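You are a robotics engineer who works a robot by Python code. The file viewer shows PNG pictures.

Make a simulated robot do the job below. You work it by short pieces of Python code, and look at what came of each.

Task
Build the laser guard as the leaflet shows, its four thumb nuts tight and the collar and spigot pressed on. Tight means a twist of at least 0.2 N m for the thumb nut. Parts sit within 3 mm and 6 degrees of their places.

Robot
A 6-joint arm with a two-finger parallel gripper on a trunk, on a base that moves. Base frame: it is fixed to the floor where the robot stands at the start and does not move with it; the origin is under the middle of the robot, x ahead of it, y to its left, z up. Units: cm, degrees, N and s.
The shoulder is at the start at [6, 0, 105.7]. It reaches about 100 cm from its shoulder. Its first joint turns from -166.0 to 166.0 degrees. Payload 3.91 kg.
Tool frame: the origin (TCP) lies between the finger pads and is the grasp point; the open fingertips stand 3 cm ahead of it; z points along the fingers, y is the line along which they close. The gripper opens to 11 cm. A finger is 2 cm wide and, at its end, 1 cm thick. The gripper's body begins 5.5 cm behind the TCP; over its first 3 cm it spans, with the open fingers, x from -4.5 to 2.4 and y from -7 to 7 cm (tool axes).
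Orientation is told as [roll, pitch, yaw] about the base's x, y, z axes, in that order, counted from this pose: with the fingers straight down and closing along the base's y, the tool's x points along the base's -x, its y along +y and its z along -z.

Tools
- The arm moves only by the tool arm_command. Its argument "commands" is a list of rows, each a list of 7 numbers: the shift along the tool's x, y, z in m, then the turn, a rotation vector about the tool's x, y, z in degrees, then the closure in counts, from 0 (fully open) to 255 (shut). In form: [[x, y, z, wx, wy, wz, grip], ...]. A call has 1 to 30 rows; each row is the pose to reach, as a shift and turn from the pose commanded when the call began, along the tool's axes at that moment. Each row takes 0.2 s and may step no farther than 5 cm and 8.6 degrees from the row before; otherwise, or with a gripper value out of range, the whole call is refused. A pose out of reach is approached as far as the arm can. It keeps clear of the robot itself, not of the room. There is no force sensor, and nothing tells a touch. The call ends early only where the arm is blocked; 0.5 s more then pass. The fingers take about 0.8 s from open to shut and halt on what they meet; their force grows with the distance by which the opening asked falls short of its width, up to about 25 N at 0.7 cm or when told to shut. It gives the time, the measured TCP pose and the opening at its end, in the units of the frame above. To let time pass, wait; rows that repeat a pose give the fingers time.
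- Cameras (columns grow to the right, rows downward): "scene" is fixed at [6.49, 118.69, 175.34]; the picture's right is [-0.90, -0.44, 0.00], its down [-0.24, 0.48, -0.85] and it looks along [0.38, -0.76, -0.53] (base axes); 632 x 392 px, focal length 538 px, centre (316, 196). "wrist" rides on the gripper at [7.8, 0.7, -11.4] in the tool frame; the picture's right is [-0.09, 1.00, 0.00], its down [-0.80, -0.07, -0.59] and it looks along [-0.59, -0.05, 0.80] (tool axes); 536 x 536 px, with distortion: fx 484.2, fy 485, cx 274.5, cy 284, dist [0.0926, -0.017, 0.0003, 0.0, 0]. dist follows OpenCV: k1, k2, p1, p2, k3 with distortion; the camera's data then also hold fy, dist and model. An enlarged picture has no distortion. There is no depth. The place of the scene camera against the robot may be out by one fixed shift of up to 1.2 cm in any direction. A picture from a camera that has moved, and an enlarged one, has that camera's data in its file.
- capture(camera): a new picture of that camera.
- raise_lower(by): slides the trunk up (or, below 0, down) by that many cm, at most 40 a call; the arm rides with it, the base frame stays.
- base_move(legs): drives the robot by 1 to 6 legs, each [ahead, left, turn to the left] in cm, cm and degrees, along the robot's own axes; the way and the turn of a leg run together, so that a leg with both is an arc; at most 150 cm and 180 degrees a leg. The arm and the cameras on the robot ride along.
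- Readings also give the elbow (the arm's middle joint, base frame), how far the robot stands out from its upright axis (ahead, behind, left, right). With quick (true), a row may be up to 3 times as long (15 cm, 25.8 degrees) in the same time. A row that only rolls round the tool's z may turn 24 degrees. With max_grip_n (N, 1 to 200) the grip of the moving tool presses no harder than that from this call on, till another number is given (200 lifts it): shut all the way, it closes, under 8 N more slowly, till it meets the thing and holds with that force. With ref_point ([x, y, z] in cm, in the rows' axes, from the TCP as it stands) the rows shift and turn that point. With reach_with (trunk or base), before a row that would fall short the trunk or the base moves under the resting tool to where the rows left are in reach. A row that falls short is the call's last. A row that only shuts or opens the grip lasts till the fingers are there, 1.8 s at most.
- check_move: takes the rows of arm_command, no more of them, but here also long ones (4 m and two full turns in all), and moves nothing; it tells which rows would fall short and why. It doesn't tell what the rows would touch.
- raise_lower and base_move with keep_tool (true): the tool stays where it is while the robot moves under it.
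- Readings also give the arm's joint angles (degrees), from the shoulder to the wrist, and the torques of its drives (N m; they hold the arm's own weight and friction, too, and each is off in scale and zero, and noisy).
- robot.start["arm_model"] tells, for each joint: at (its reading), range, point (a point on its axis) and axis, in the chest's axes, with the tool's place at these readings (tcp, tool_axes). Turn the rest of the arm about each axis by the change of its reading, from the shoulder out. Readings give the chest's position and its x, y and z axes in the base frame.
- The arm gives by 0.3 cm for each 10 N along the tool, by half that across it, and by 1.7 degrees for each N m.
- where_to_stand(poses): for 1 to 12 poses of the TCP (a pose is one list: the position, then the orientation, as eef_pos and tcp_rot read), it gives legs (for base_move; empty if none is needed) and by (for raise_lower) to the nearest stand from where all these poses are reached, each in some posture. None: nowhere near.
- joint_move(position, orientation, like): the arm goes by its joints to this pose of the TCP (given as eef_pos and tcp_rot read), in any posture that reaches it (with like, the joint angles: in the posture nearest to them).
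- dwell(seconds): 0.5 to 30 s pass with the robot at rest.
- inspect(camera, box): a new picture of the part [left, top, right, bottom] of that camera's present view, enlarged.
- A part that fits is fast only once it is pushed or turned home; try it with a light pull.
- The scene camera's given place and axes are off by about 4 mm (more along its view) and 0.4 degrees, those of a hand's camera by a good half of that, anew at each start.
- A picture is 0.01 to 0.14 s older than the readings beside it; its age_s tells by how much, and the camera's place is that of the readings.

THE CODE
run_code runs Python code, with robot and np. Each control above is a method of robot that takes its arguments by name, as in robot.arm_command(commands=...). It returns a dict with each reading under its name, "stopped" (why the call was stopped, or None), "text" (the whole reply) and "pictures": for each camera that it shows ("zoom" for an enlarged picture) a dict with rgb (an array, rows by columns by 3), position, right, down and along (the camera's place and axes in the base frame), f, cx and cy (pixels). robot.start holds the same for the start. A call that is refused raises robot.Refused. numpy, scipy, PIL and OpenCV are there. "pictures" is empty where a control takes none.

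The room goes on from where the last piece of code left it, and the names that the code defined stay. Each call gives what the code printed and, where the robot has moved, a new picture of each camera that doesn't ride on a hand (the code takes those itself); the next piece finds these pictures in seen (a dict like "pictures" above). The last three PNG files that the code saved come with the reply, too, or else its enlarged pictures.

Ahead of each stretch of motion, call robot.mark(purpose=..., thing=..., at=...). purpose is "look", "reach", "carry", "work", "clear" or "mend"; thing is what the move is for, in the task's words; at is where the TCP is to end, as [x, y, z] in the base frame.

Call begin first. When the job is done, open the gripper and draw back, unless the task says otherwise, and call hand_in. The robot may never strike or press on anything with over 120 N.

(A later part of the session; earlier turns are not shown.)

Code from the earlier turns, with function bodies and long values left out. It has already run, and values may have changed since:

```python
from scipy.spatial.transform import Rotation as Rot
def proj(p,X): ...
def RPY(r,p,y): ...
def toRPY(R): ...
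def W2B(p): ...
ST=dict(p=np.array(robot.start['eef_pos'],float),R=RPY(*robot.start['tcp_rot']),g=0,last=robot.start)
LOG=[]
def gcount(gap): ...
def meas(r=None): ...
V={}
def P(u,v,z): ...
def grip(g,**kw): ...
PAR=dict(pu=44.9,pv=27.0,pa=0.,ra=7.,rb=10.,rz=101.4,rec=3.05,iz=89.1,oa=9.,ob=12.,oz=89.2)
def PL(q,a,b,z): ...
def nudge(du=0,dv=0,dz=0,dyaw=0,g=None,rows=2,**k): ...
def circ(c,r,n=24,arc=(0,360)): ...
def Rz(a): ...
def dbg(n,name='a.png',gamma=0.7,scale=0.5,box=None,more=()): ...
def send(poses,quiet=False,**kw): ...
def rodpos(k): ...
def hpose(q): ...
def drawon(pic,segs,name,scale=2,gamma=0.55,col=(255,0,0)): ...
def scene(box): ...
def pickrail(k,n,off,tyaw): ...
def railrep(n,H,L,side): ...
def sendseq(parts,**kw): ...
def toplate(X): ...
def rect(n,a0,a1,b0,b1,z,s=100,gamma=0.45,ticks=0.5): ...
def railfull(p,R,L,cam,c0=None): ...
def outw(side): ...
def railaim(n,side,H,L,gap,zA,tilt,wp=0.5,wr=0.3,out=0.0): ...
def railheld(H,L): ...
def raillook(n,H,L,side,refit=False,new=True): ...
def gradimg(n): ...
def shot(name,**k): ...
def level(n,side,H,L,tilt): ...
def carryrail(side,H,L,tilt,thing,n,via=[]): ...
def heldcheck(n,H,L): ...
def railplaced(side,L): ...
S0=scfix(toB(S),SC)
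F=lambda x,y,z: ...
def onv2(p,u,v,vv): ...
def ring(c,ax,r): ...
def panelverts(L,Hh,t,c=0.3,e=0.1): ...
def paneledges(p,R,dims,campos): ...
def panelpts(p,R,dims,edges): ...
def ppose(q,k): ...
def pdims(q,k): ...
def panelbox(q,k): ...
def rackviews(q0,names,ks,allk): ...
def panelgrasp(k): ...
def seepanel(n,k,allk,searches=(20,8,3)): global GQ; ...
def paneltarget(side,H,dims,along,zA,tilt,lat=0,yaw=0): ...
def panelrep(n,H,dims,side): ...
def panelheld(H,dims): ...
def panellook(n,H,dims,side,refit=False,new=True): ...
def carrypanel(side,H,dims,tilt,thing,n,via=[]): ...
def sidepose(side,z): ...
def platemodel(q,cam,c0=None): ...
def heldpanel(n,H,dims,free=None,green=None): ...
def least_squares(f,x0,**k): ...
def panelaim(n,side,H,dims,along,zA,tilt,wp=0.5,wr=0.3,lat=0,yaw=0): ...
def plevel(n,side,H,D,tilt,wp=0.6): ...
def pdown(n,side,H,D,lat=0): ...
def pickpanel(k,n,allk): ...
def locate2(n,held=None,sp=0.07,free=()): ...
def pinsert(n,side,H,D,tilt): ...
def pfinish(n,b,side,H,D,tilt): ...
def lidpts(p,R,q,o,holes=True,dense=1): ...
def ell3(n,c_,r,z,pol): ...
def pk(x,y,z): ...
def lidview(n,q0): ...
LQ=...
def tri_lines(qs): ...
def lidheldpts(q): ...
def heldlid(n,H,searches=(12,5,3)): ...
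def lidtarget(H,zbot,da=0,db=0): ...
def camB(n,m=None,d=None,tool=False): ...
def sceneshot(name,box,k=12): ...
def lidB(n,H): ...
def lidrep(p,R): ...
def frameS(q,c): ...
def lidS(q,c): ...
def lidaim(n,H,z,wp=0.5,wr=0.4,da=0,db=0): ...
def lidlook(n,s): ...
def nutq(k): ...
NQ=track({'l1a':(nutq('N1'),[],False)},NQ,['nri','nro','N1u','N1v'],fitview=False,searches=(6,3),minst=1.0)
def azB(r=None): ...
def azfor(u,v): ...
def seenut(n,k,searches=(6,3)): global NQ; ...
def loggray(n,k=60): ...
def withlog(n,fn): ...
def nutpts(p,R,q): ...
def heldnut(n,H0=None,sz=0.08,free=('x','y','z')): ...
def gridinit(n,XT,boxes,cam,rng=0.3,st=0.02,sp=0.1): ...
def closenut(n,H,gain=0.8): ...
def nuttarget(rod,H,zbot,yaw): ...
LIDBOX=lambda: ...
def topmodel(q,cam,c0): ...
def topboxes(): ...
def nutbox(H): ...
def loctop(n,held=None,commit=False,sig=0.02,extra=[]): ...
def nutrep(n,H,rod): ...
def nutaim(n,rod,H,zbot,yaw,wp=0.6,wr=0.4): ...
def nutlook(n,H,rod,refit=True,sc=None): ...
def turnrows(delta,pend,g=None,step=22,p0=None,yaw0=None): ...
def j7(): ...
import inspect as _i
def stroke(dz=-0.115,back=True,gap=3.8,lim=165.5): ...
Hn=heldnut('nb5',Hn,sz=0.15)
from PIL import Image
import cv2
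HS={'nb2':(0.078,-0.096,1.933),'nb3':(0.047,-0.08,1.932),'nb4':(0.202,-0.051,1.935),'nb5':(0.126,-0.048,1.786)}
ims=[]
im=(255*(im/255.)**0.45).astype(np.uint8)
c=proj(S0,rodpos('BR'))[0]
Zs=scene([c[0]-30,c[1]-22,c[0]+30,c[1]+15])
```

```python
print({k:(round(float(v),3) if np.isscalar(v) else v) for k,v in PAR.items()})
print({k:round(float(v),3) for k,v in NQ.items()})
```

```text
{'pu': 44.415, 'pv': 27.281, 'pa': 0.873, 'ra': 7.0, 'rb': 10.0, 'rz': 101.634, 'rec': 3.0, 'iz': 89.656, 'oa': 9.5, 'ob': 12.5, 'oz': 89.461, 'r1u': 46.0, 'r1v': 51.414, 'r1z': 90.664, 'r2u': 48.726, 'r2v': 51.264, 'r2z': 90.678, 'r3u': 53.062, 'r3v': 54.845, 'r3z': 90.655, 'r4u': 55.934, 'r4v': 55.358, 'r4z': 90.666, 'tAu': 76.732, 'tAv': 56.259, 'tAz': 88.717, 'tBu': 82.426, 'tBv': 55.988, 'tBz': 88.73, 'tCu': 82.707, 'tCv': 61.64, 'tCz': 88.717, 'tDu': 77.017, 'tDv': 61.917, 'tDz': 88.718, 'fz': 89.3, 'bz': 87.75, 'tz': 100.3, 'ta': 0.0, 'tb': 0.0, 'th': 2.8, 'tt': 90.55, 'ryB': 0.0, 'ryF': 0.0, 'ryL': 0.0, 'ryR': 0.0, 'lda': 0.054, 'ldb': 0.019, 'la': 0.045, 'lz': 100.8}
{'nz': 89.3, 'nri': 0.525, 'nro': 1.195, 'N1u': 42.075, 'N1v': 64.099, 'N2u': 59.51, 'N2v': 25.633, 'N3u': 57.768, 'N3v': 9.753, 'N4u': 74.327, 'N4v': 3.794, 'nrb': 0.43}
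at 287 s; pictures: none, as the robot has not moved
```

```python
print(LQ)
c=proj(S0,rodpos('BR'))[0];Zs=scene([c[0]-26,c[1]-12,c[0]+30,c[1]+24])
p=PL(PAR,PAR['lda'],PAR['ldb'],PAR['lz']);R=Rz(PAR['pa']+PAR['la'])
def cl(c,r,n=60): 
    a=circ(c,r,n=n)[0];return np.vstack([a,a[:1]])
t=rodpos('BR')
segs=[(np.array([[8.45,5,0],[8.45,-11.45,0],[-5,-11.45,0]])@R.T+p)]
segs+=[cl([0,-6.8,LQ['sh']],LQ['sri'])@R.T+p]
segs+=[cl([t[0],t[1],102.3],0.525),cl([t[0],t[1],102.3],1.195),cl([t[0],t[1],100.8],0.8)]
drawon(Zs,segs,'a.png',gamma=0.5,scale=2.4);drawon(Zs,[],'b.png',gamma=0.4,scale=2.4);print(Zs['f'],Zs['rgb'].shape)
```

```text
{'u': np.float64(41.092717636713), 'v': np.float64(-3.2189011909399037), 'a': np.float64(-1.9513854042392818), 'z': np.float64(88.30953948766981), 'bh': np.float64(2.230692527157617), 'bri': np.float64(1.7432262746165204), 'bro': np.float64(2.07525933240377), 'sa': np.float64(0.0026238483054453077), 'sb': np.float64(-6.797406202094537), 'sh': np.float64(1.2284806449159544), 'sri': np.float64(0.9269027540617778), 'sro': np.float64(1.0980439316520414), 'hr': np.float64(0.5906132156506257)}
5863.7 (392, 632, 3)
at 287 s; pictures: a.png, b.png
```

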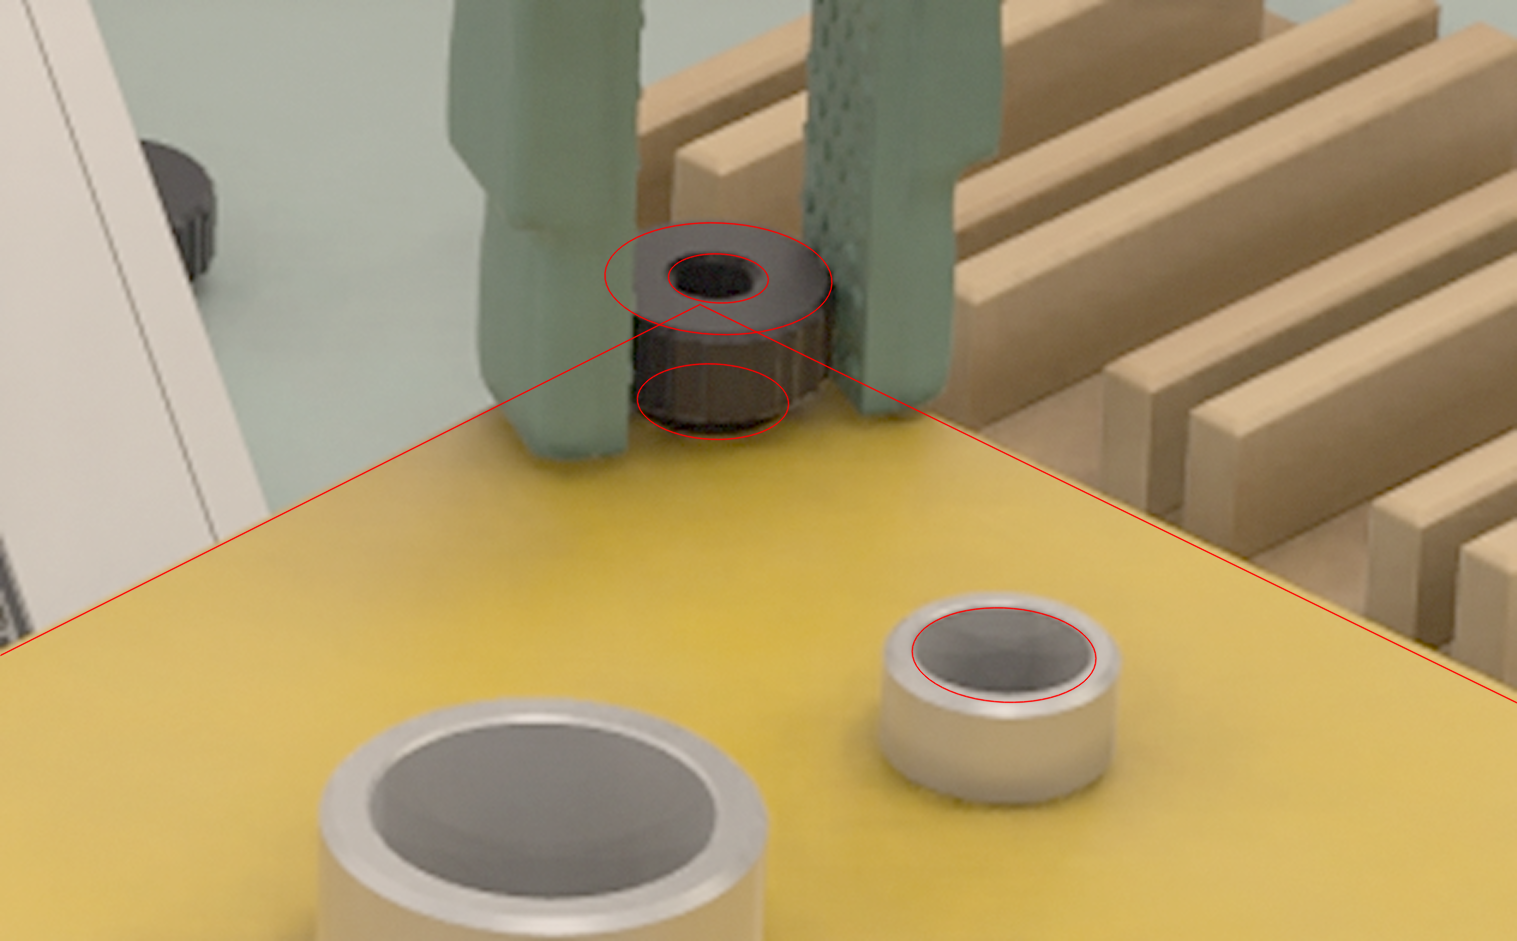

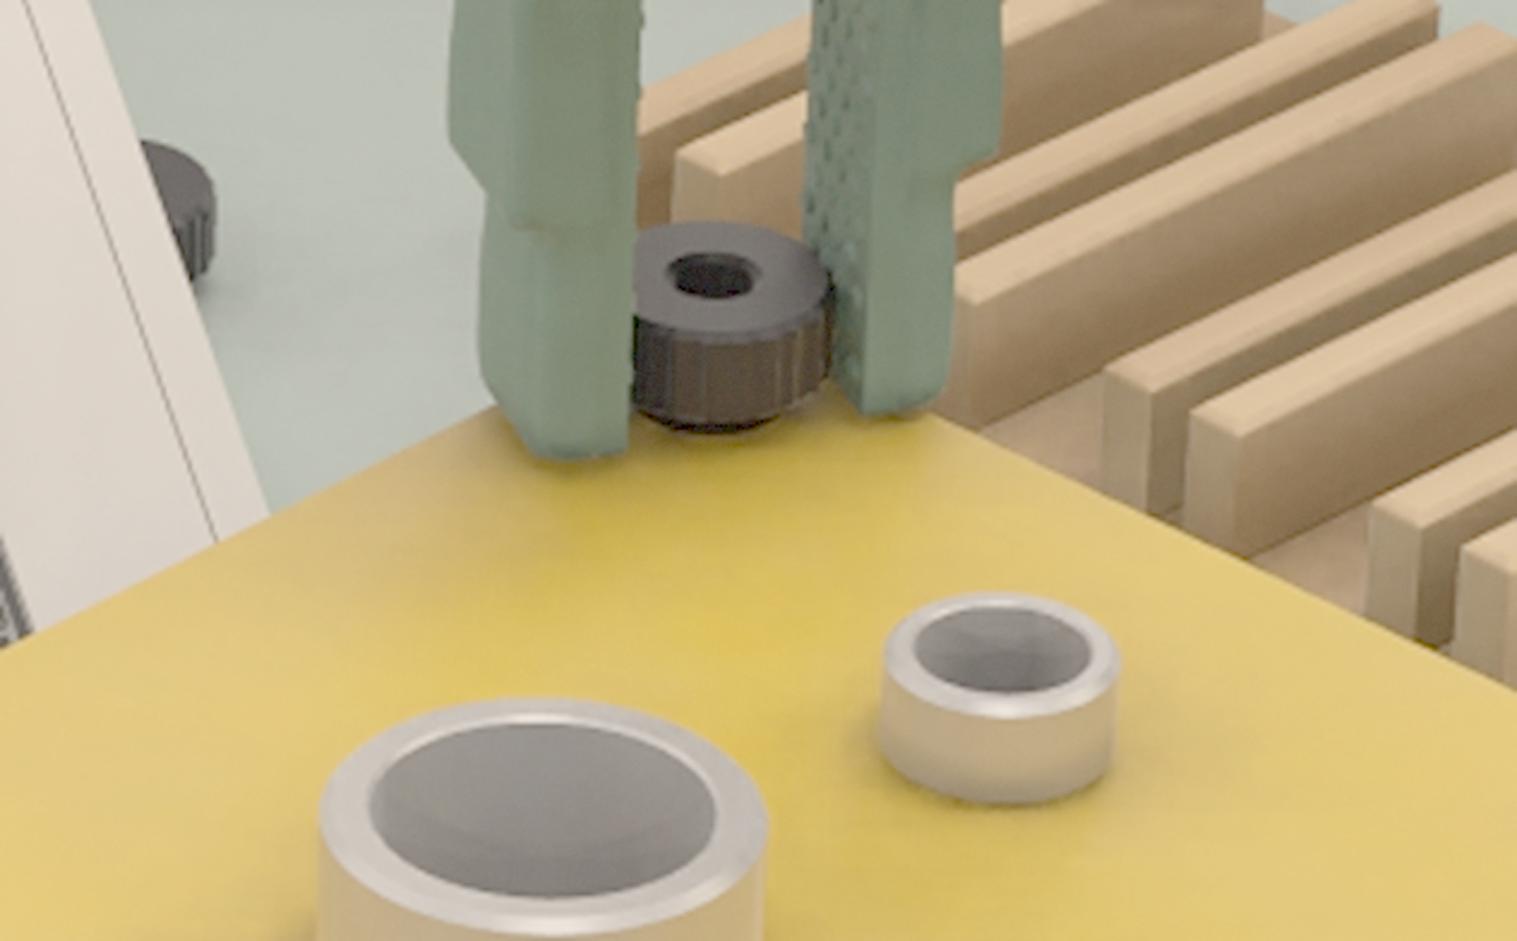

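```python
for i in range(3):
    r=robot.dwell(seconds=0.5);print(r['time'],r['joint torques'][6],r['joint angles'][6],r['tcp_rot'],r['finger_gap'])
```

```text
287.8 0.23 -128.3 [-0.3, -0.1, 132.1] 2.48
288.3 0.17 -128.2 [-0.3, -0.1, 132.0] 2.48
288.8 0.12 -128.2 [-0.3, -0.1, 132.0] 2.48
at 289 s; pictures: scene
```

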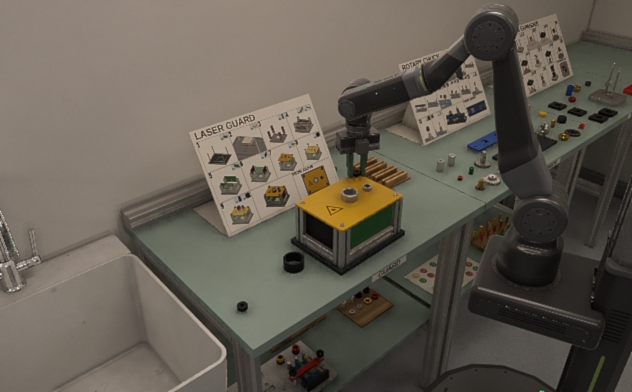

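```python
def snug(deg=9,n=4):
    y0=toRPY(ST['R'])[2]
    return send([(ST['p'].copy(),RPY(0,0,y0-deg*(i+1)/n),255) for i in range(n)],max_grip_n=200)
r=snug()
```

```text
t 289.8 B [ 51.38  17.52 104.22] rpy [-0.3, 0.0, 123.7] gap 2.5 | meas-cmd [-0.21  0.11  0.  ] [ 0.25 -0.17  0.33] stopped None
   q [-4.3, 30.4, 0.0, 86.1, 0.2, 63.3, -119.7] tq [0.86, -10.86, 0.75, -4.57, -1.49, 0.93, 0.19]
at 290 s; pictures: scene
```

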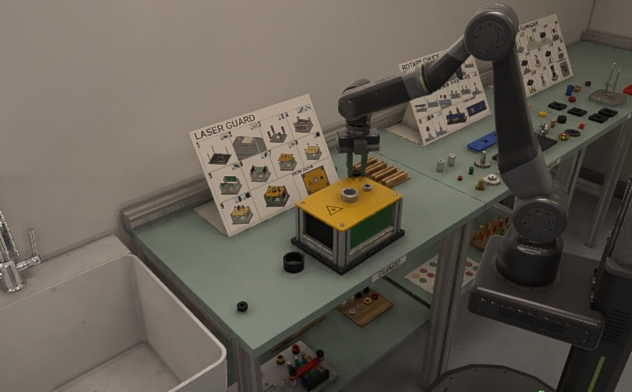

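```python
shot('nb8')
def unwrap(n,h,rr=(1.0,1.45),arc=(-200,200)):
    cam=camB(n,tool=True);b=V[n]['big']['rgb'] if isinstance(V[n]['big'],dict) else V[n]['big']
    hp,hR=hpose(h)
    a=np.radians(np.linspace(-180,180,1440,endpoint=False))
    out=[]
    # side wall facing the camera, and top rim
    for r,z in [(x,-0.08) for x in np.linspace(1.1,1.4,60)]+[(1.28,z) for z in np.linspace(-0.1,-1.25,100)]:
        pts=np.stack([r*np.cos(a),r*np.sin(a),z+0*a],1)@hR.T+hp
        uv=proj(cam,pts).astype(np.float32)-0.5
        out.append(cv2.remap(b,uv[None,:,0],uv[None,:,1],cv2.INTER_LINEAR)[0])
    return np.array(out)
HH={}
ims=[]
for n in ['nb5','nb6','nb7','nb8']:
    HH[n]=heldnut(n,dict(Hn,z=1.85),sz=0.01);ims.append(unwrap(n,HH[n]));print(V[n]['read']['tcp_rot'] if 'tcp_rot' in V[n]['read'] else None)
im=np.vstack(ims);im=(255*np.clip(im/120.,0,1)**0.45).astype(np.uint8);Image.fromarray(im).save('a.png')
```

```text
nb5 pts 94 med 0.8 in 0.67
   {'x': (0.094, 0.008), 'y': (-0.049, 0.005), 'z': (1.849, 0.01)}
[-0.1, -0.1, 169.6]
   nb6 pts 90 med 0.31 in 0.89
   {'x': (0.177, 0.007), 'y': (-0.008, 0.004), 'z': (1.849, 0.01)}
[-0.2, -0.2, 169.5]
   nb7 pts 89 med 0.74 in 0.69
   {'x': (0.048, 0.007), 'y': (-0.01, 0.004), 'z': (1.848, 0.01)}
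[-0.1, -0.1, 132.5]
   nb8 pts 90 med 0.9 in 0.68
   {'x': (0.119, 0.008), 'y': (-0.006, 0.004), 'z': (1.848, 0.01)}
[-0.3, 0.0, 123.7]
at 290 s; pictures: a.png
```

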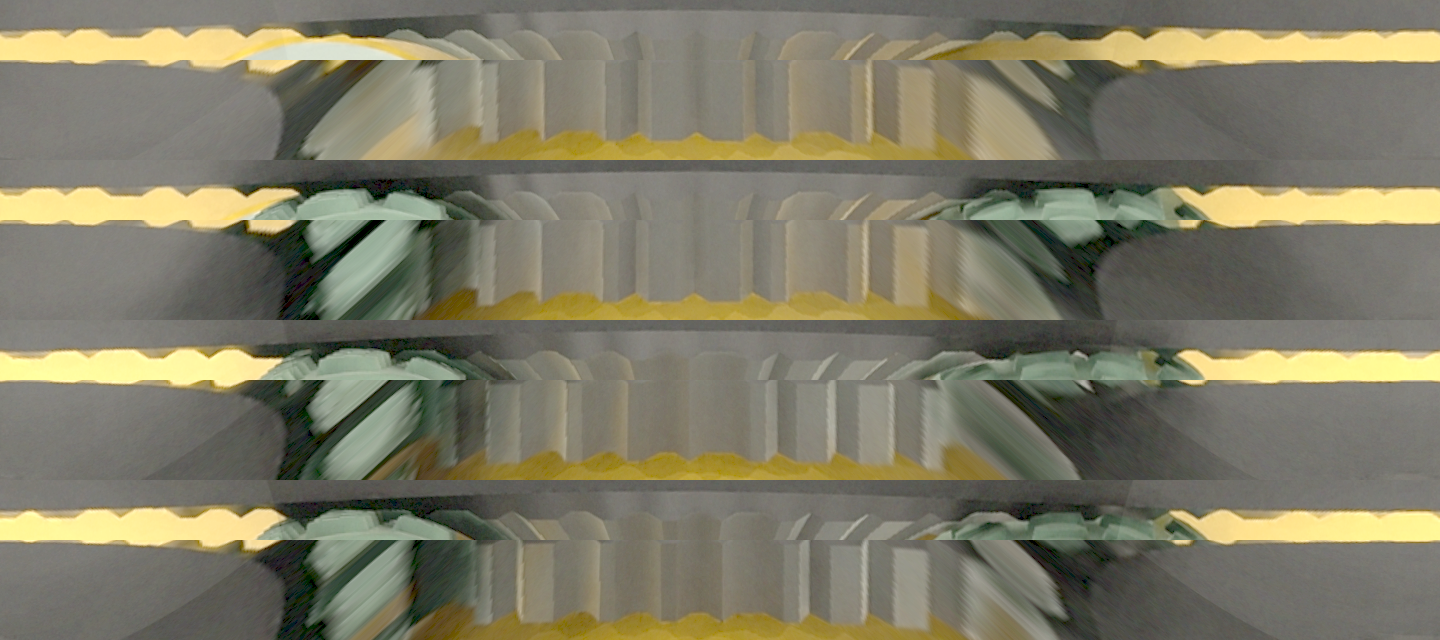

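```python
for i in range(8):
    y0=toRPY(ST['R'])[2];r=send([(ST['p'].copy(),RPY(0,0,y0-3.5),255)],quiet=True)
    p,R=meas(r)
    print(r['time'],r['joint angles'][6],'tq',r['joint torques'],'gap',r['finger_gap'],'lag',np.round(W2B(Rot.from_matrix(R@ST['R'].T).as_rotvec(degrees=True)),2),np.round(W2B(p-ST['p']),2))
```

```text
290.4 -116.1 tq [1.28, -11.41, 0.71, -4.42, -1.37, 1.06, 0.18] gap 2.5 lag [0.19 0.23 0.13] [-0.18  0.1   0.  ]
291.0 -111.9 tq [0.58, -10.33, 0.78, -4.43, -0.97, 1.44, 0.01] gap 2.49 lag [-0.13 -0.15 -0.27] [-0.15  0.09  0.  ]
291.6 -108.5 tq [0.52, -11.32, 0.74, -4.78, -1.17, 1.21, 0.16] gap 2.48 lag [-0.14 -0.14 -0.17] [-0.18  0.12  0.  ]
292.2 -105.5 tq [0.56, -11.69, 0.61, -4.58, -1.04, 1.05, 0.2] gap 2.47 lag [ 0.2  -0.23  0.13] [-0.04  0.07 -0.1 ]
292.8 -102.0 tq [0.81, -12.03, 0.62, -5.12, -1.41, 1.28, 0.17] gap 2.47 lag [ 0.14 -0.02 -0.07] [-0.03  0.07 -0.09]
293.3 -98.4 tq [0.67, -11.29, 0.56, -3.78, -1.16, 1.89, 0.2] gap 2.48 lag [0.08 0.06 0.03] [-0.03  0.08 -0.08]
293.8 -94.9 tq [0.3, -11.24, 0.61, -3.91, -1.13, 1.94, 0.16] gap 2.48 lag [ 0.15 -0.26  0.03] [-0.    0.03 -0.08]
294.3 -91.6 tq [0.36, -11.17, 0.64, -3.75, -1.09, 1.89, 0.18] gap 2.47 lag [0.   0.   0.13] [-0.02 -0.02 -0.08]
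at 294 s; pictures: scene
```

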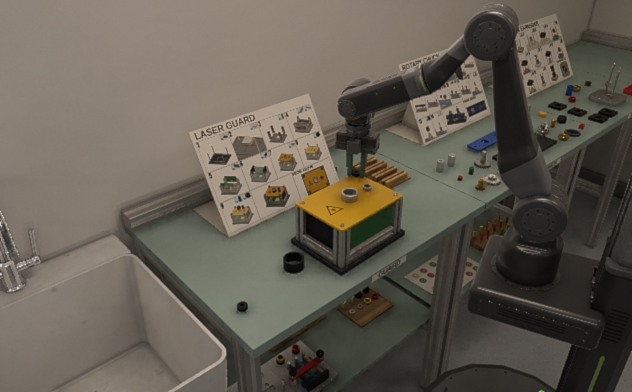

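```python
r=snug(3.0,10)
```

```text
t 296.5 B [ 51.56  17.4  104.15] rpy [-0.1, 0.1, 92.2] gap 2.47 | meas-cmd [-0.04 -0.01 -0.07] [-0.05 -0.13 -0.17] stopped None
   q [-4.3, 30.4, 0.0, 86.1, -0.2, 63.3, -88.1] tq [-0.98, -12.22, 0.56, -5.34, -0.8, 0.99, 0.19]
at 296 s; pictures: scene
```

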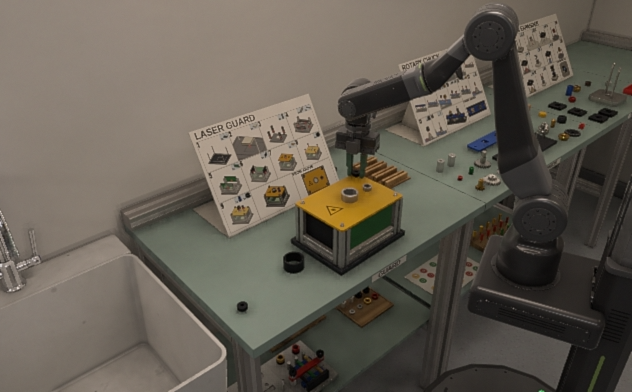

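```python
shot('nb9');HH['nb9']=heldnut('nb9',dict(Hn,z=1.85),sz=0.01)
print([(round(l['r']['time']),l['r']['finger_gap']) for l in LOG if l['g']==255][::3])
r=nudge(dz=-0.6,rows=3);shot('nb10');HH['nb10']=heldnut('nb10',dict(Hn,z=1.85),sz=0.01)
ims=[unwrap(n,HH[n]) for n in ['nb8','nb9','nb10']]
im=np.vstack(ims);im=(255*np.clip(im/120.,0,1)**0.45).astype(np.uint8);Image.fromarray(im).save('a.png')
ims=[]
for n in ['nb9','nb10']:
    b=V[n]['big']['rgb'] if isinstance(V[n]['big'],dict) else V[n]['big']
    ims.append(cv2.resize(b[600:1150,780:1330],None,fx=1.6,fy=1.6,interpolation=cv2.INTER_CUBIC))
im=np.hstack(ims);im=(255*(im/255.)**0.45).astype(np.uint8);Image.fromarray(im).save('b.png')
```

```text
nb9 pts 89 med 0.56 in 0.78
   {'x': (-0.031, 0.008), 'y': (-0.014, 0.005), 'z': (1.848, 0.01)}
[(13, 5.58), (20, 5.58), (22, 5.58), (31, 2.99), (40, 3.0), (46, 3.0), (49, 3.0), (60, 2.99), (69, 2.99), (74, 2.99), (87, 2.97), (91, 2.97), (94, 2.97), (107, 2.97), (112, 2.97), (123, 2.99), (127, 2.99), (146, 2.98), (150, 2.98), (163, 0.46), (166, 0.46), (178, 0.46), (181, 0.46), (195, 0.46), (197, 0.46), (212, 0.46), (216, 0.46), (227, 4.37), (236, 2.51), (240, 2.51), (252, 2.44), (267, 2.49), (280, 2.45), (290, 2.5), (292, 2.48), (293, 2.48), (296, 2.47)]
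t 297.2 B [ 51.56  17.4  104.14] rpy [-0.4, 0.1, 91.9] gap 2.47 | meas-cmd [-0.04 -0.01  0.52] [ 0.07 -0.41 -0.47] stopped None
   q [-4.3, 30.5, 0.0, 86.1, -0.2, 63.0, -87.9] tq [-1.11, -6.58, 0.58, -2.84, -0.27, 0.62, 0.06]
   nb10 pts 95 med 0.59 in 0.78
   {'x': (-0.025, 0.008), 'y': (-0.017, 0.005), 'z': (1.848, 0.01)}
at 297 s; pictures: scene, a.png, b.png
```

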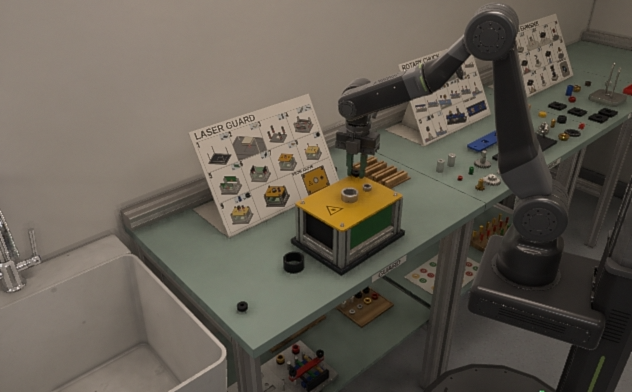

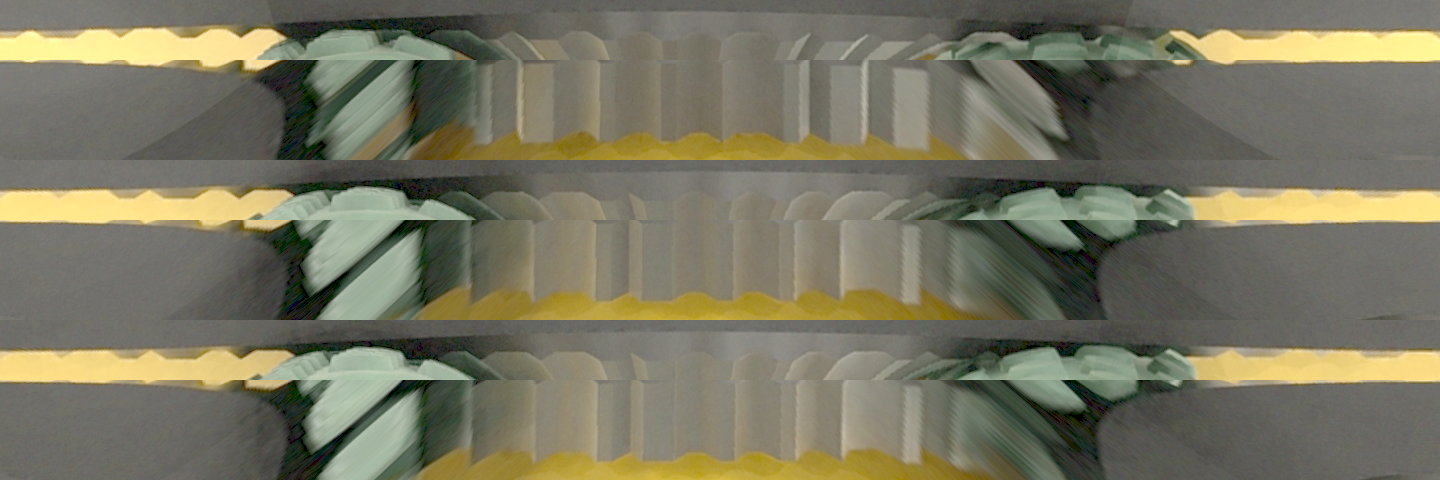

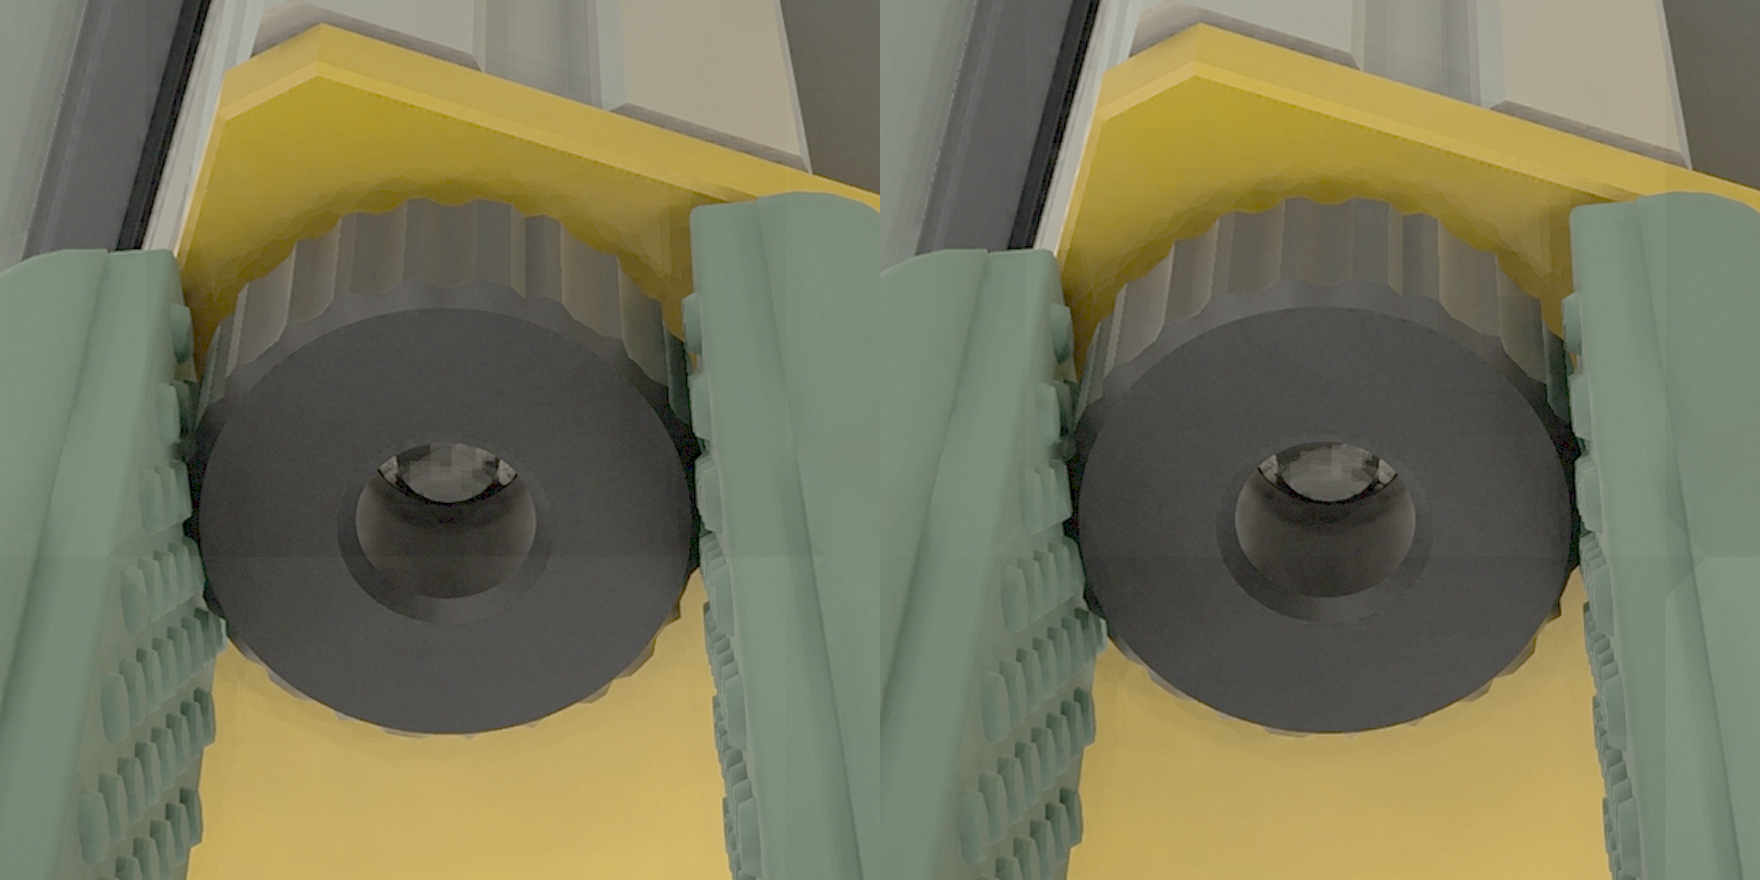

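```python
r=nudge(dz=-0.6,rows=3);shot('nb11');HH['nb11']=heldnut('nb11',dict(Hn,z=1.85),sz=0.01)
ims=[]
for n in ['nb10','nb11']:
    b=V[n]['big']['rgb'] if isinstance(V[n]['big'],dict) else V[n]['big']
    ims.append(cv2.resize(b[600:1150,780:1330],None,fx=1.6,fy=1.6,interpolation=cv2.INTER_CUBIC))
im=np.hstack(ims);im=(255*(im/255.)**0.45).astype(np.uint8);Image.fromarray(im).save('b.png')
```

```text
t 298.0 B [ 51.56  17.36 104.02] rpy [-0.4, 0.0, 91.8] gap 2.48 | meas-cmd [-0.04 -0.05  1.  ] [ 0.16 -0.37 -0.57] stopped None
   q [-4.3, 30.7, 0.0, 86.0, -0.2, 62.9, -87.8] tq [-0.8, -2.35, 0.49, 0.4, 0.28, 0.56, 0.03]
   nb11 pts 87 med 0.6 in 0.71
   {'x': (-0.079, 0.008), 'y': (-0.034, 0.006), 'z': (1.849, 0.01)}
at 298 s; pictures: scene, b.png
```

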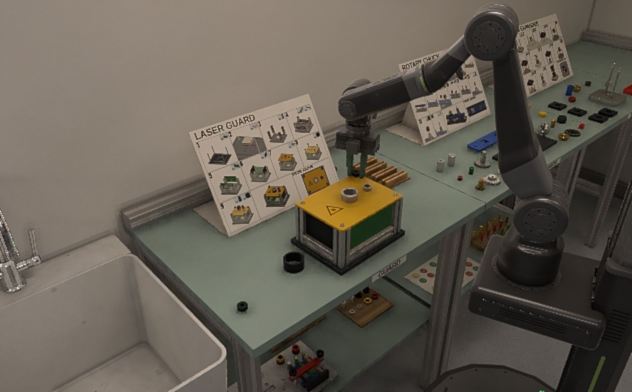

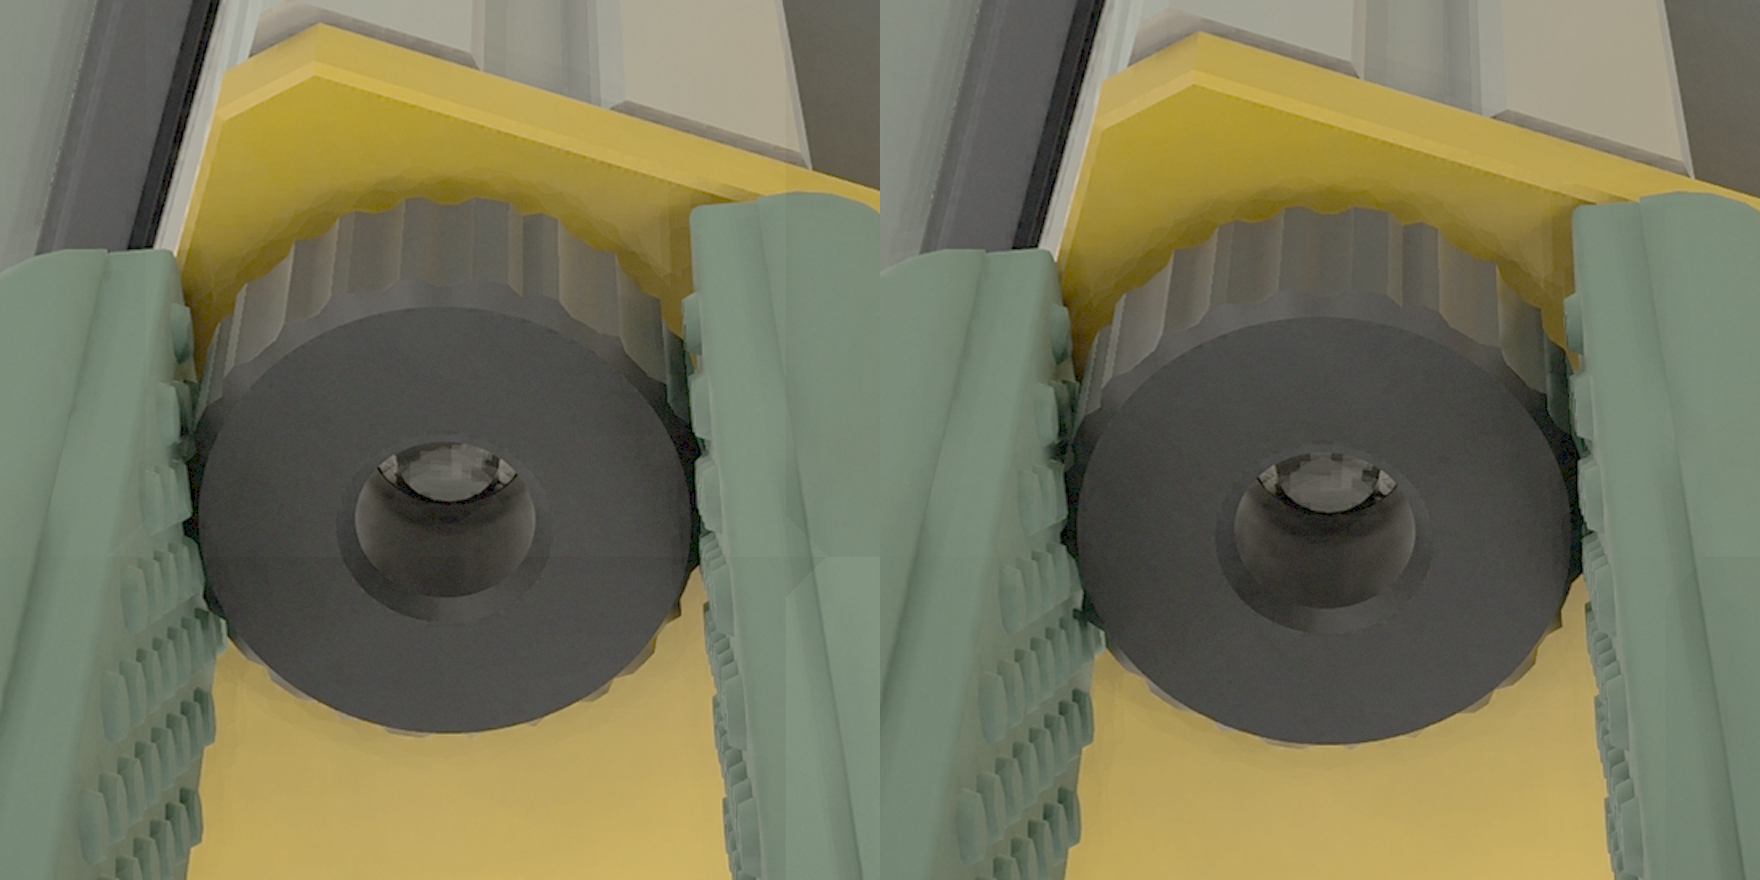

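```python
y0=toRPY(ST['R'])[2];p0=ST['p'].copy()
rows=[(p0+[0,0,0.5],RPY(0,0,y0),255),(p0+[0,0,0.98],RPY(0,0,y0),255)]+[(p0+[0,0,0.98],RPY(0,0,y0-1.5*(i+1)),255) for i in range(6)]
r=send(rows);shot('nb12');HH['nb12']=heldnut('nb12',dict(Hn,z=1.75),sz=0.01)
ims=[]
for n in ['nb11','nb12']:
    b=V[n]['big']['rgb'] if isinstance(V[n]['big'],dict) else V[n]['big']
    ims.append(cv2.resize(b[600:1150,780:1330],None,fx=1.6,fy=1.6,interpolation=cv2.INTER_CUBIC))
im=np.hstack(ims);im=(255*(im/255.)**0.45).astype(np.uint8);Image.fromarray(im).save('b.png')
```

```text
t 299.9 B [ 51.57  17.37 104.03] rpy [0.0, 0.2, 83.8] gap 2.49 | meas-cmd [-0.03 -0.04  0.03] [-0.19 -0.05  0.43] stopped None
   q [-4.4, 30.6, 0.0, 86.0, -0.4, 63.4, -79.5] tq [-0.96, -10.59, 0.62, -4.42, -0.58, 0.92, 0.23]
   nb12 pts 88 med 0.7 in 0.75
   {'x': (-0.034, 0.008), 'y': (-0.007, 0.005), 'z': (1.749, 0.01)}
at 300 s; pictures: scene, b.png
```

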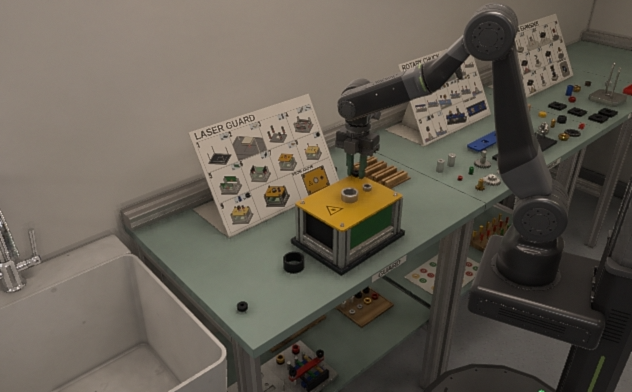

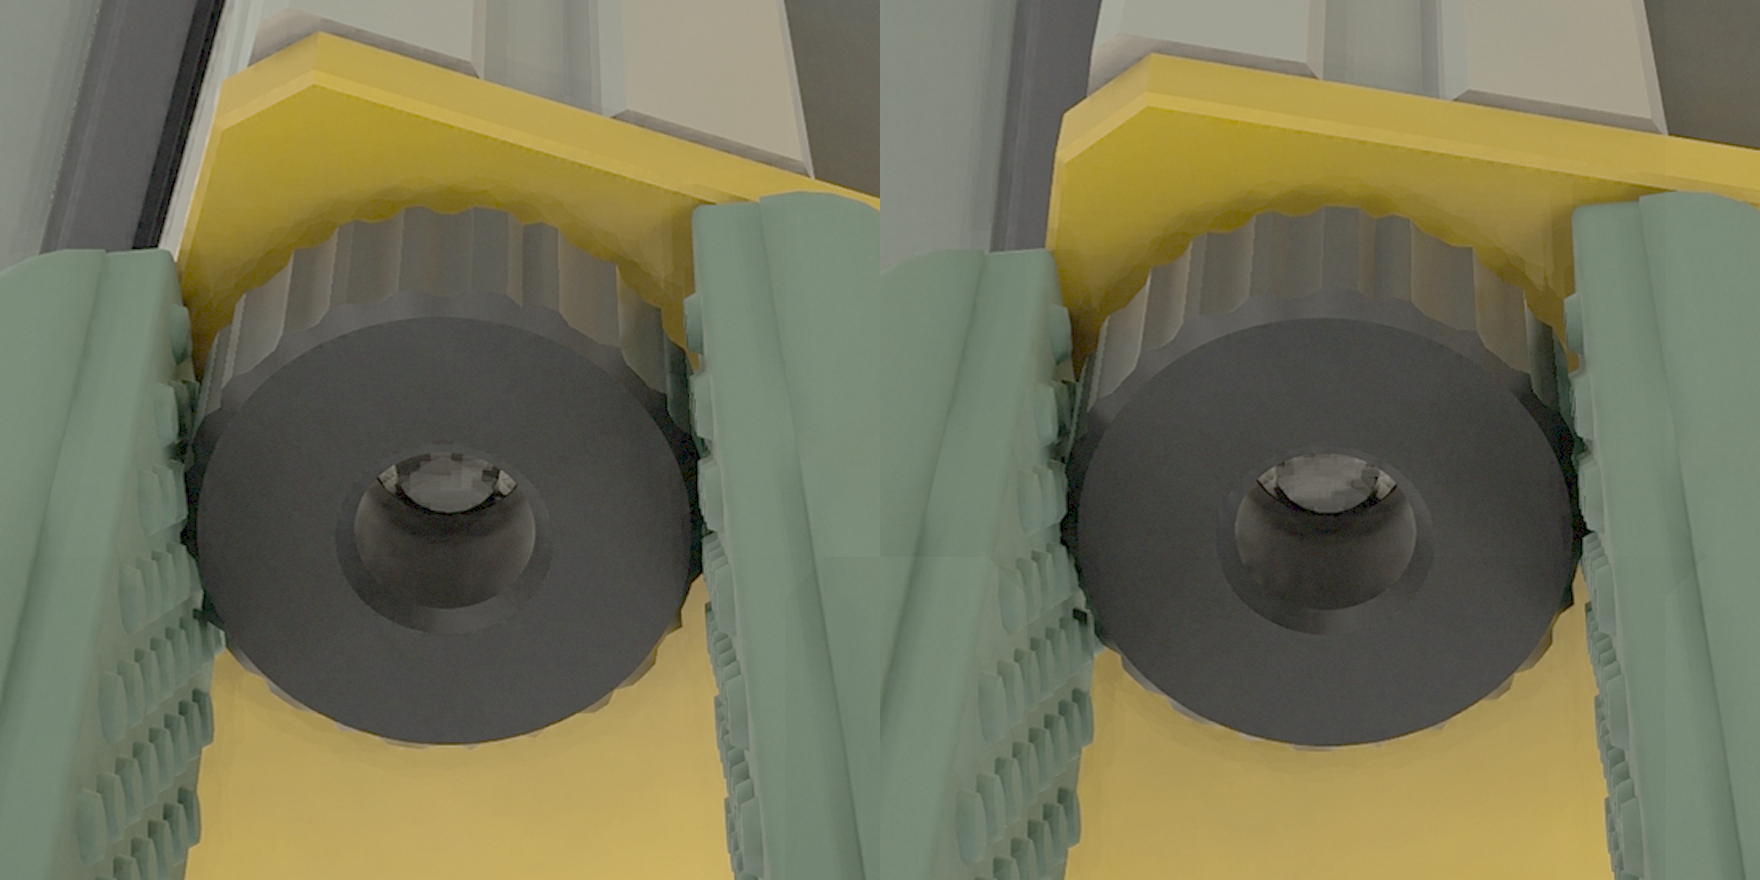

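```python
r=nudge(dz=0.8,rows=3);shot('nb13');HH['nb13']=heldnut('nb13',dict(Hn,z=1.75),sz=0.01)
ims=[]
for n in ['nb12','nb13']:
    b=V[n]['big']['rgb'] if isinstance(V[n]['big'],dict) else V[n]['big']
    ims.append(cv2.resize(b[600:1150,780:1330],None,fx=1.6,fy=1.6,interpolation=cv2.INTER_CUBIC))
im=np.hstack(ims);im=(255*(im/255.)**0.45).astype(np.uint8);Image.fromarray(im).save('b.png')
```

```text
t 300.7 B [ 51.58  17.38 104.04] rpy [0.2, 0.3, 83.2] gap 2.49 | meas-cmd [-0.02 -0.03 -0.76] [-0.34  0.12 -0.17] stopped None
   q [-4.4, 30.4, 0.0, 86.0, -0.3, 63.8, -79.0] tq [-0.76, -17.35, 0.65, -8.48, -1.2, 1.56, 0.13]
   nb13 pts 87 med 0.88 in 0.68
   {'x': (-0.02, 0.008), 'y': (-0.005, 0.005), 'z': (1.748, 0.01)}
at 301 s; pictures: scene, b.png
```

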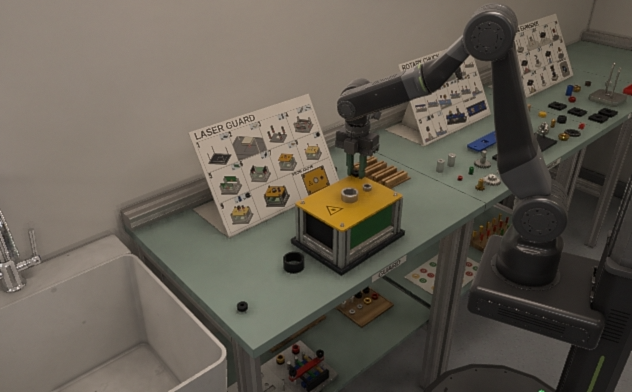

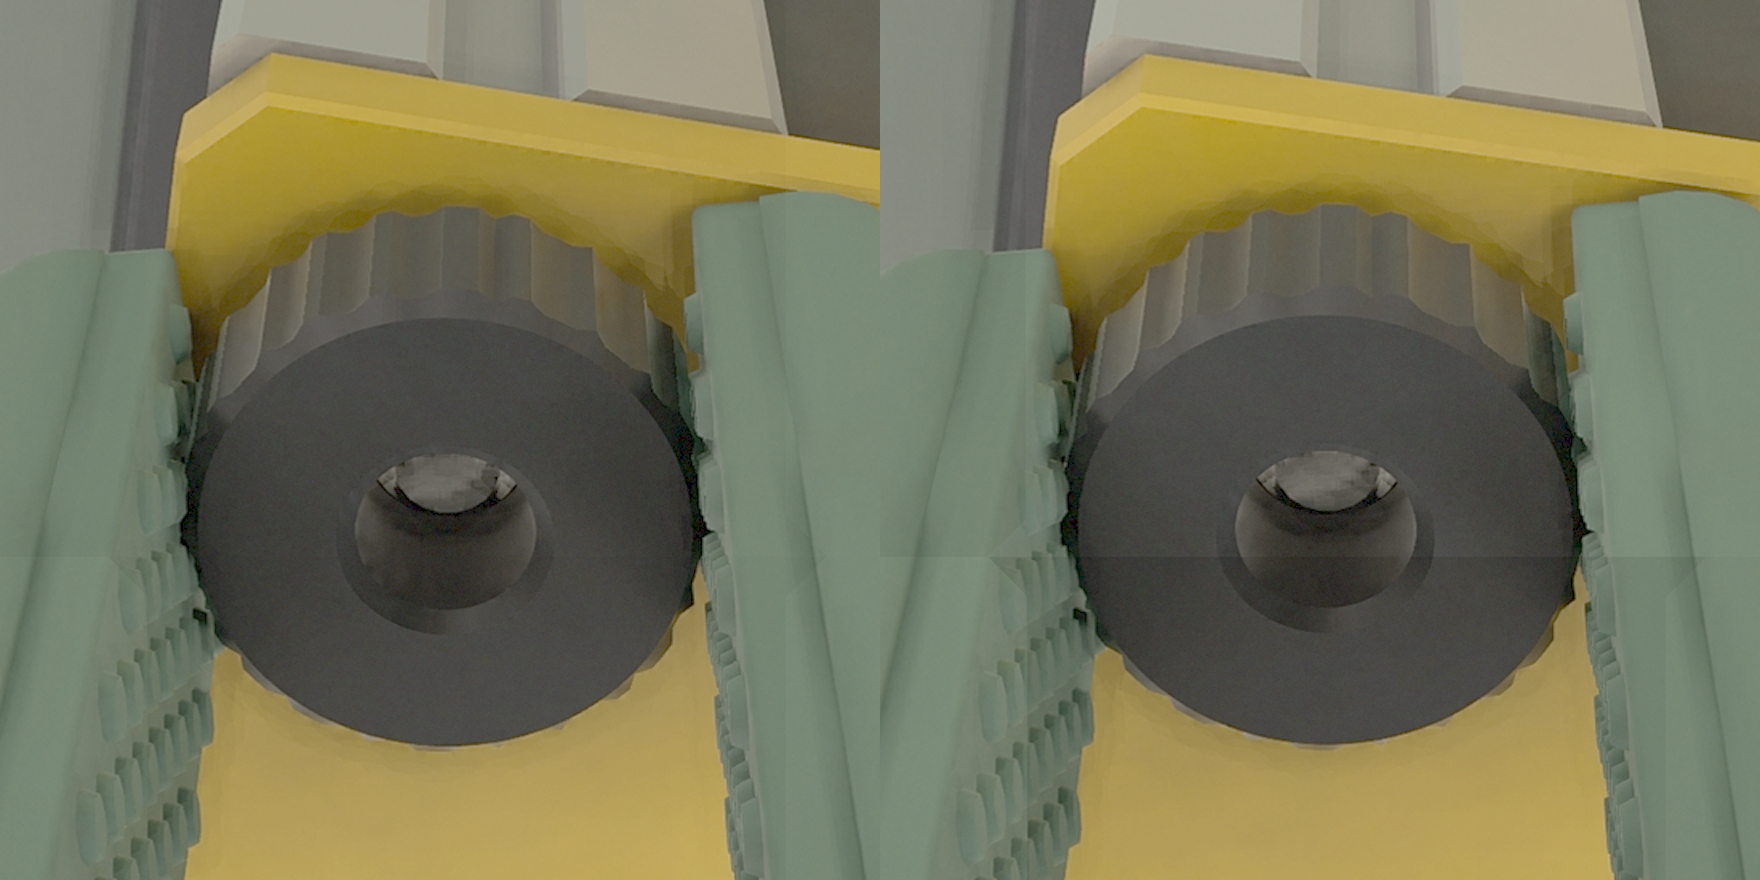

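```python
robot.mark(purpose='work',thing='thumb nut',at=P(51.59,17.40,105.3).tolist())
y0=toRPY(ST['R'])[2];R0=RPY(0,0,y0)
def pz(z): return P(51.60,17.41,z)
rows=[(pz(104.0),R0,255),(pz(104.0),R0,gcount(3.3)),(pz(104.0),R0,gcount(3.3)),(pz(104.1),R0,gcount(3.3)),(pz(105.2),R0,gcount(3.3)),(pz(105.9),R0,gcount(3.3)),(pz(105.9),R0,gcount(1.4)),(pz(105.9),R0,gcount(1.4))]
r=send(rows);shot('nb14');HH['nb14']=heldnut('nb14',dict(Hn,x=0,y=0,z=3.55),sz=0.05);dbg('nb14',gamma=0.6)
```

```text
t 303.6 B [ 51.49  17.35 106.03] rpy [0.1, 0.3, 83.1] gap 1.4 | meas-cmd [-0.11 -0.06  0.13] [-0.24  0.25 83.1 ] stopped None
   q [-4.4, 29.3, 0.0, 84.6, -0.3, 66.3, -79.0] tq [-1.03, -10.86, 0.68, -6.15, -0.74, 0.08, 0.07]
   nb14 pts 77 med 0.86 in 0.69
   {'x': (-0.027, 0.022), 'y': (-0.116, 0.007), 'z': (3.545, 0.046)}
at 304 s; pictures: scene, a.png
```

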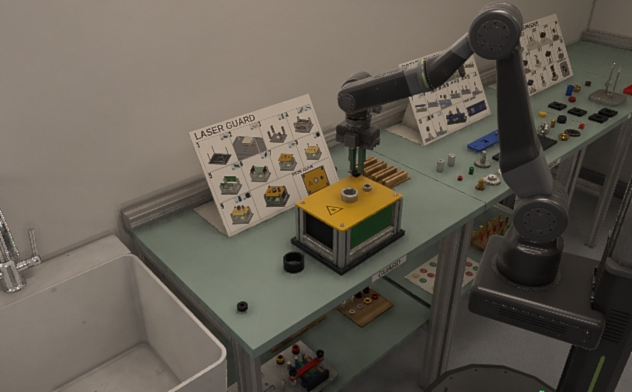

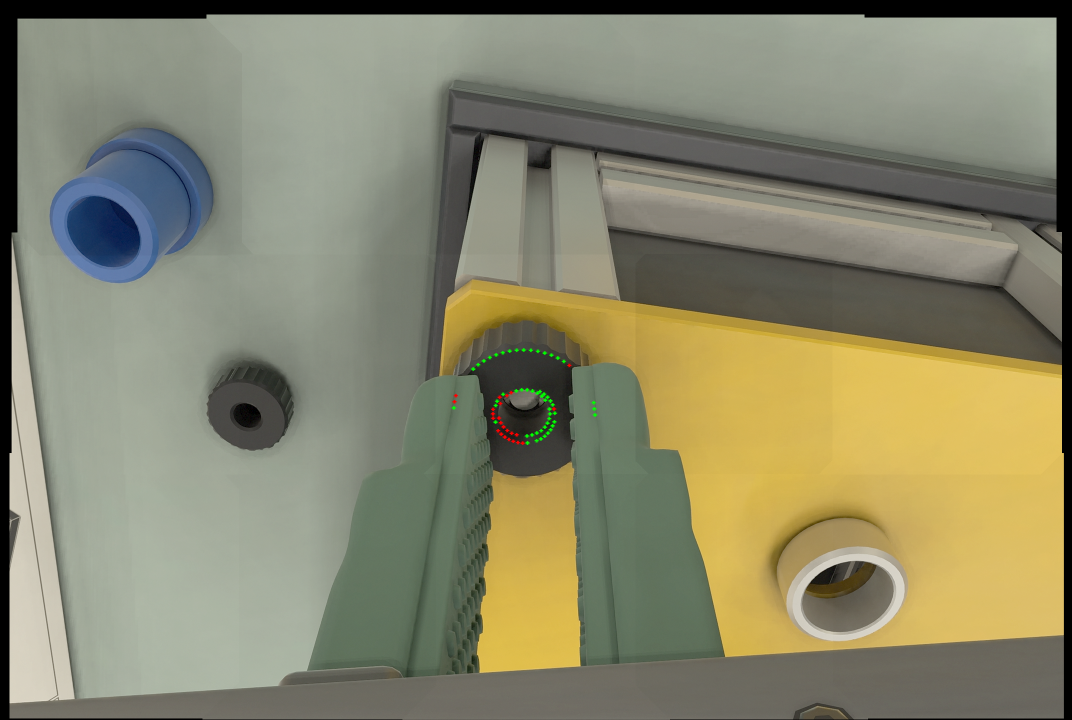

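```python
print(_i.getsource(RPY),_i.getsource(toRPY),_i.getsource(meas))
import types,dis
mine={'p','R','c','t','m','im','ims','segs','cl','x','y','b','col','n','f','r','p0','y0','rows','HS','HH','pz','stroke','snug','unwrap','I','R0','Hn','r2','i','Zs'}
def gl(code):
    s={i.argval for i in dis.get_instructions(code) if i.opname=='LOAD_GLOBAL'}
    for k in code.co_consts:
        if isinstance(k,types.CodeType): s|=gl(k)
    return s
for k_,v_ in list(globals().items()):
    if isinstance(v_,types.FunctionType) and v_.__globals__ is globals():
        u=gl(v_.__code__)&mine
        if u: print(k_,u)
```

```text
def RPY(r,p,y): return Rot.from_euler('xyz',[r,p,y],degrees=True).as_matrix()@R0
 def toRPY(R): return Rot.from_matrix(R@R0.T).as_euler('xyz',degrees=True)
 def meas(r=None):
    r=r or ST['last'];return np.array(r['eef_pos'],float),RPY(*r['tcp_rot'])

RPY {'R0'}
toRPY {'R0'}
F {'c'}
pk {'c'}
at 304 s; pictures: none, as the robot has not moved
```

```python
R0=np.diag([-1.,1,-1]);print(toRPY(ST['R']),meas()[1].round(2),ST['R'].round(2))
shot('nb14');HH['nb14']=heldnut('nb14',dict(Hn,x=0,y=0,z=3.55),sz=0.05)
y0=toRPY(ST['R'])[2];g=ST['g']
rows=[(pz(z),RPY(0,0,y0),g) for z in (105.4,104.9,104.1,103.3)]+[(pz(103.3),RPY(0,0,y0-2.5*(i+1)),g) for i in range(6)]
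r=send(rows);shot('nb15');HH['nb15']=heldnut('nb15',dict(Hn,x=0,y=0,z=2.9),sz=0.1);dbg('nb15',gamma=0.6)
ims=[unwrap(n,HH[n]) for n in ['nb13','nb14','nb15']]
im=np.vstack(ims);im=(255*np.clip(im/120.,0,1)**0.45).astype(np.uint8);Image.fromarray(im).save('b.png')
```

```text
[ 0.          0.         83.36984642] [[-0.12 -0.99 -0.  ]
 [-0.99  0.12 -0.  ]
 [ 0.01  0.   -1.  ]] [[-0.12 -0.99  0.  ]
 [-0.99  0.12  0.  ]
 [ 0.    0.   -1.  ]]
   nb14 pts 79 med 0.9 in 0.7
   {'x': (-0.026, 0.022), 'y': (-0.116, 0.007), 'z': (3.544, 0.046)}
t 305.9 B [ 51.49  17.21 105.6 ] rpy [0.0, 0.1, 69.2] gap 1.4 | meas-cmd [-0.11 -0.2   2.3 ] [-0.1  -0.    0.83] stopped None
   q [-4.1, 30.0, 0.0, 84.6, -0.2, 65.5, -65.3] tq [-2.62, 5.13, 0.45, 5.39, 2.07, -0.39, 0.31]
   nb15 pts 68 med 0.78 in 0.74
   {'x': (-0.129, 0.041), 'y': (-0.074, 0.008), 'z': (2.908, 0.073)}
at 306 s; pictures: scene, a.png, b.png
```

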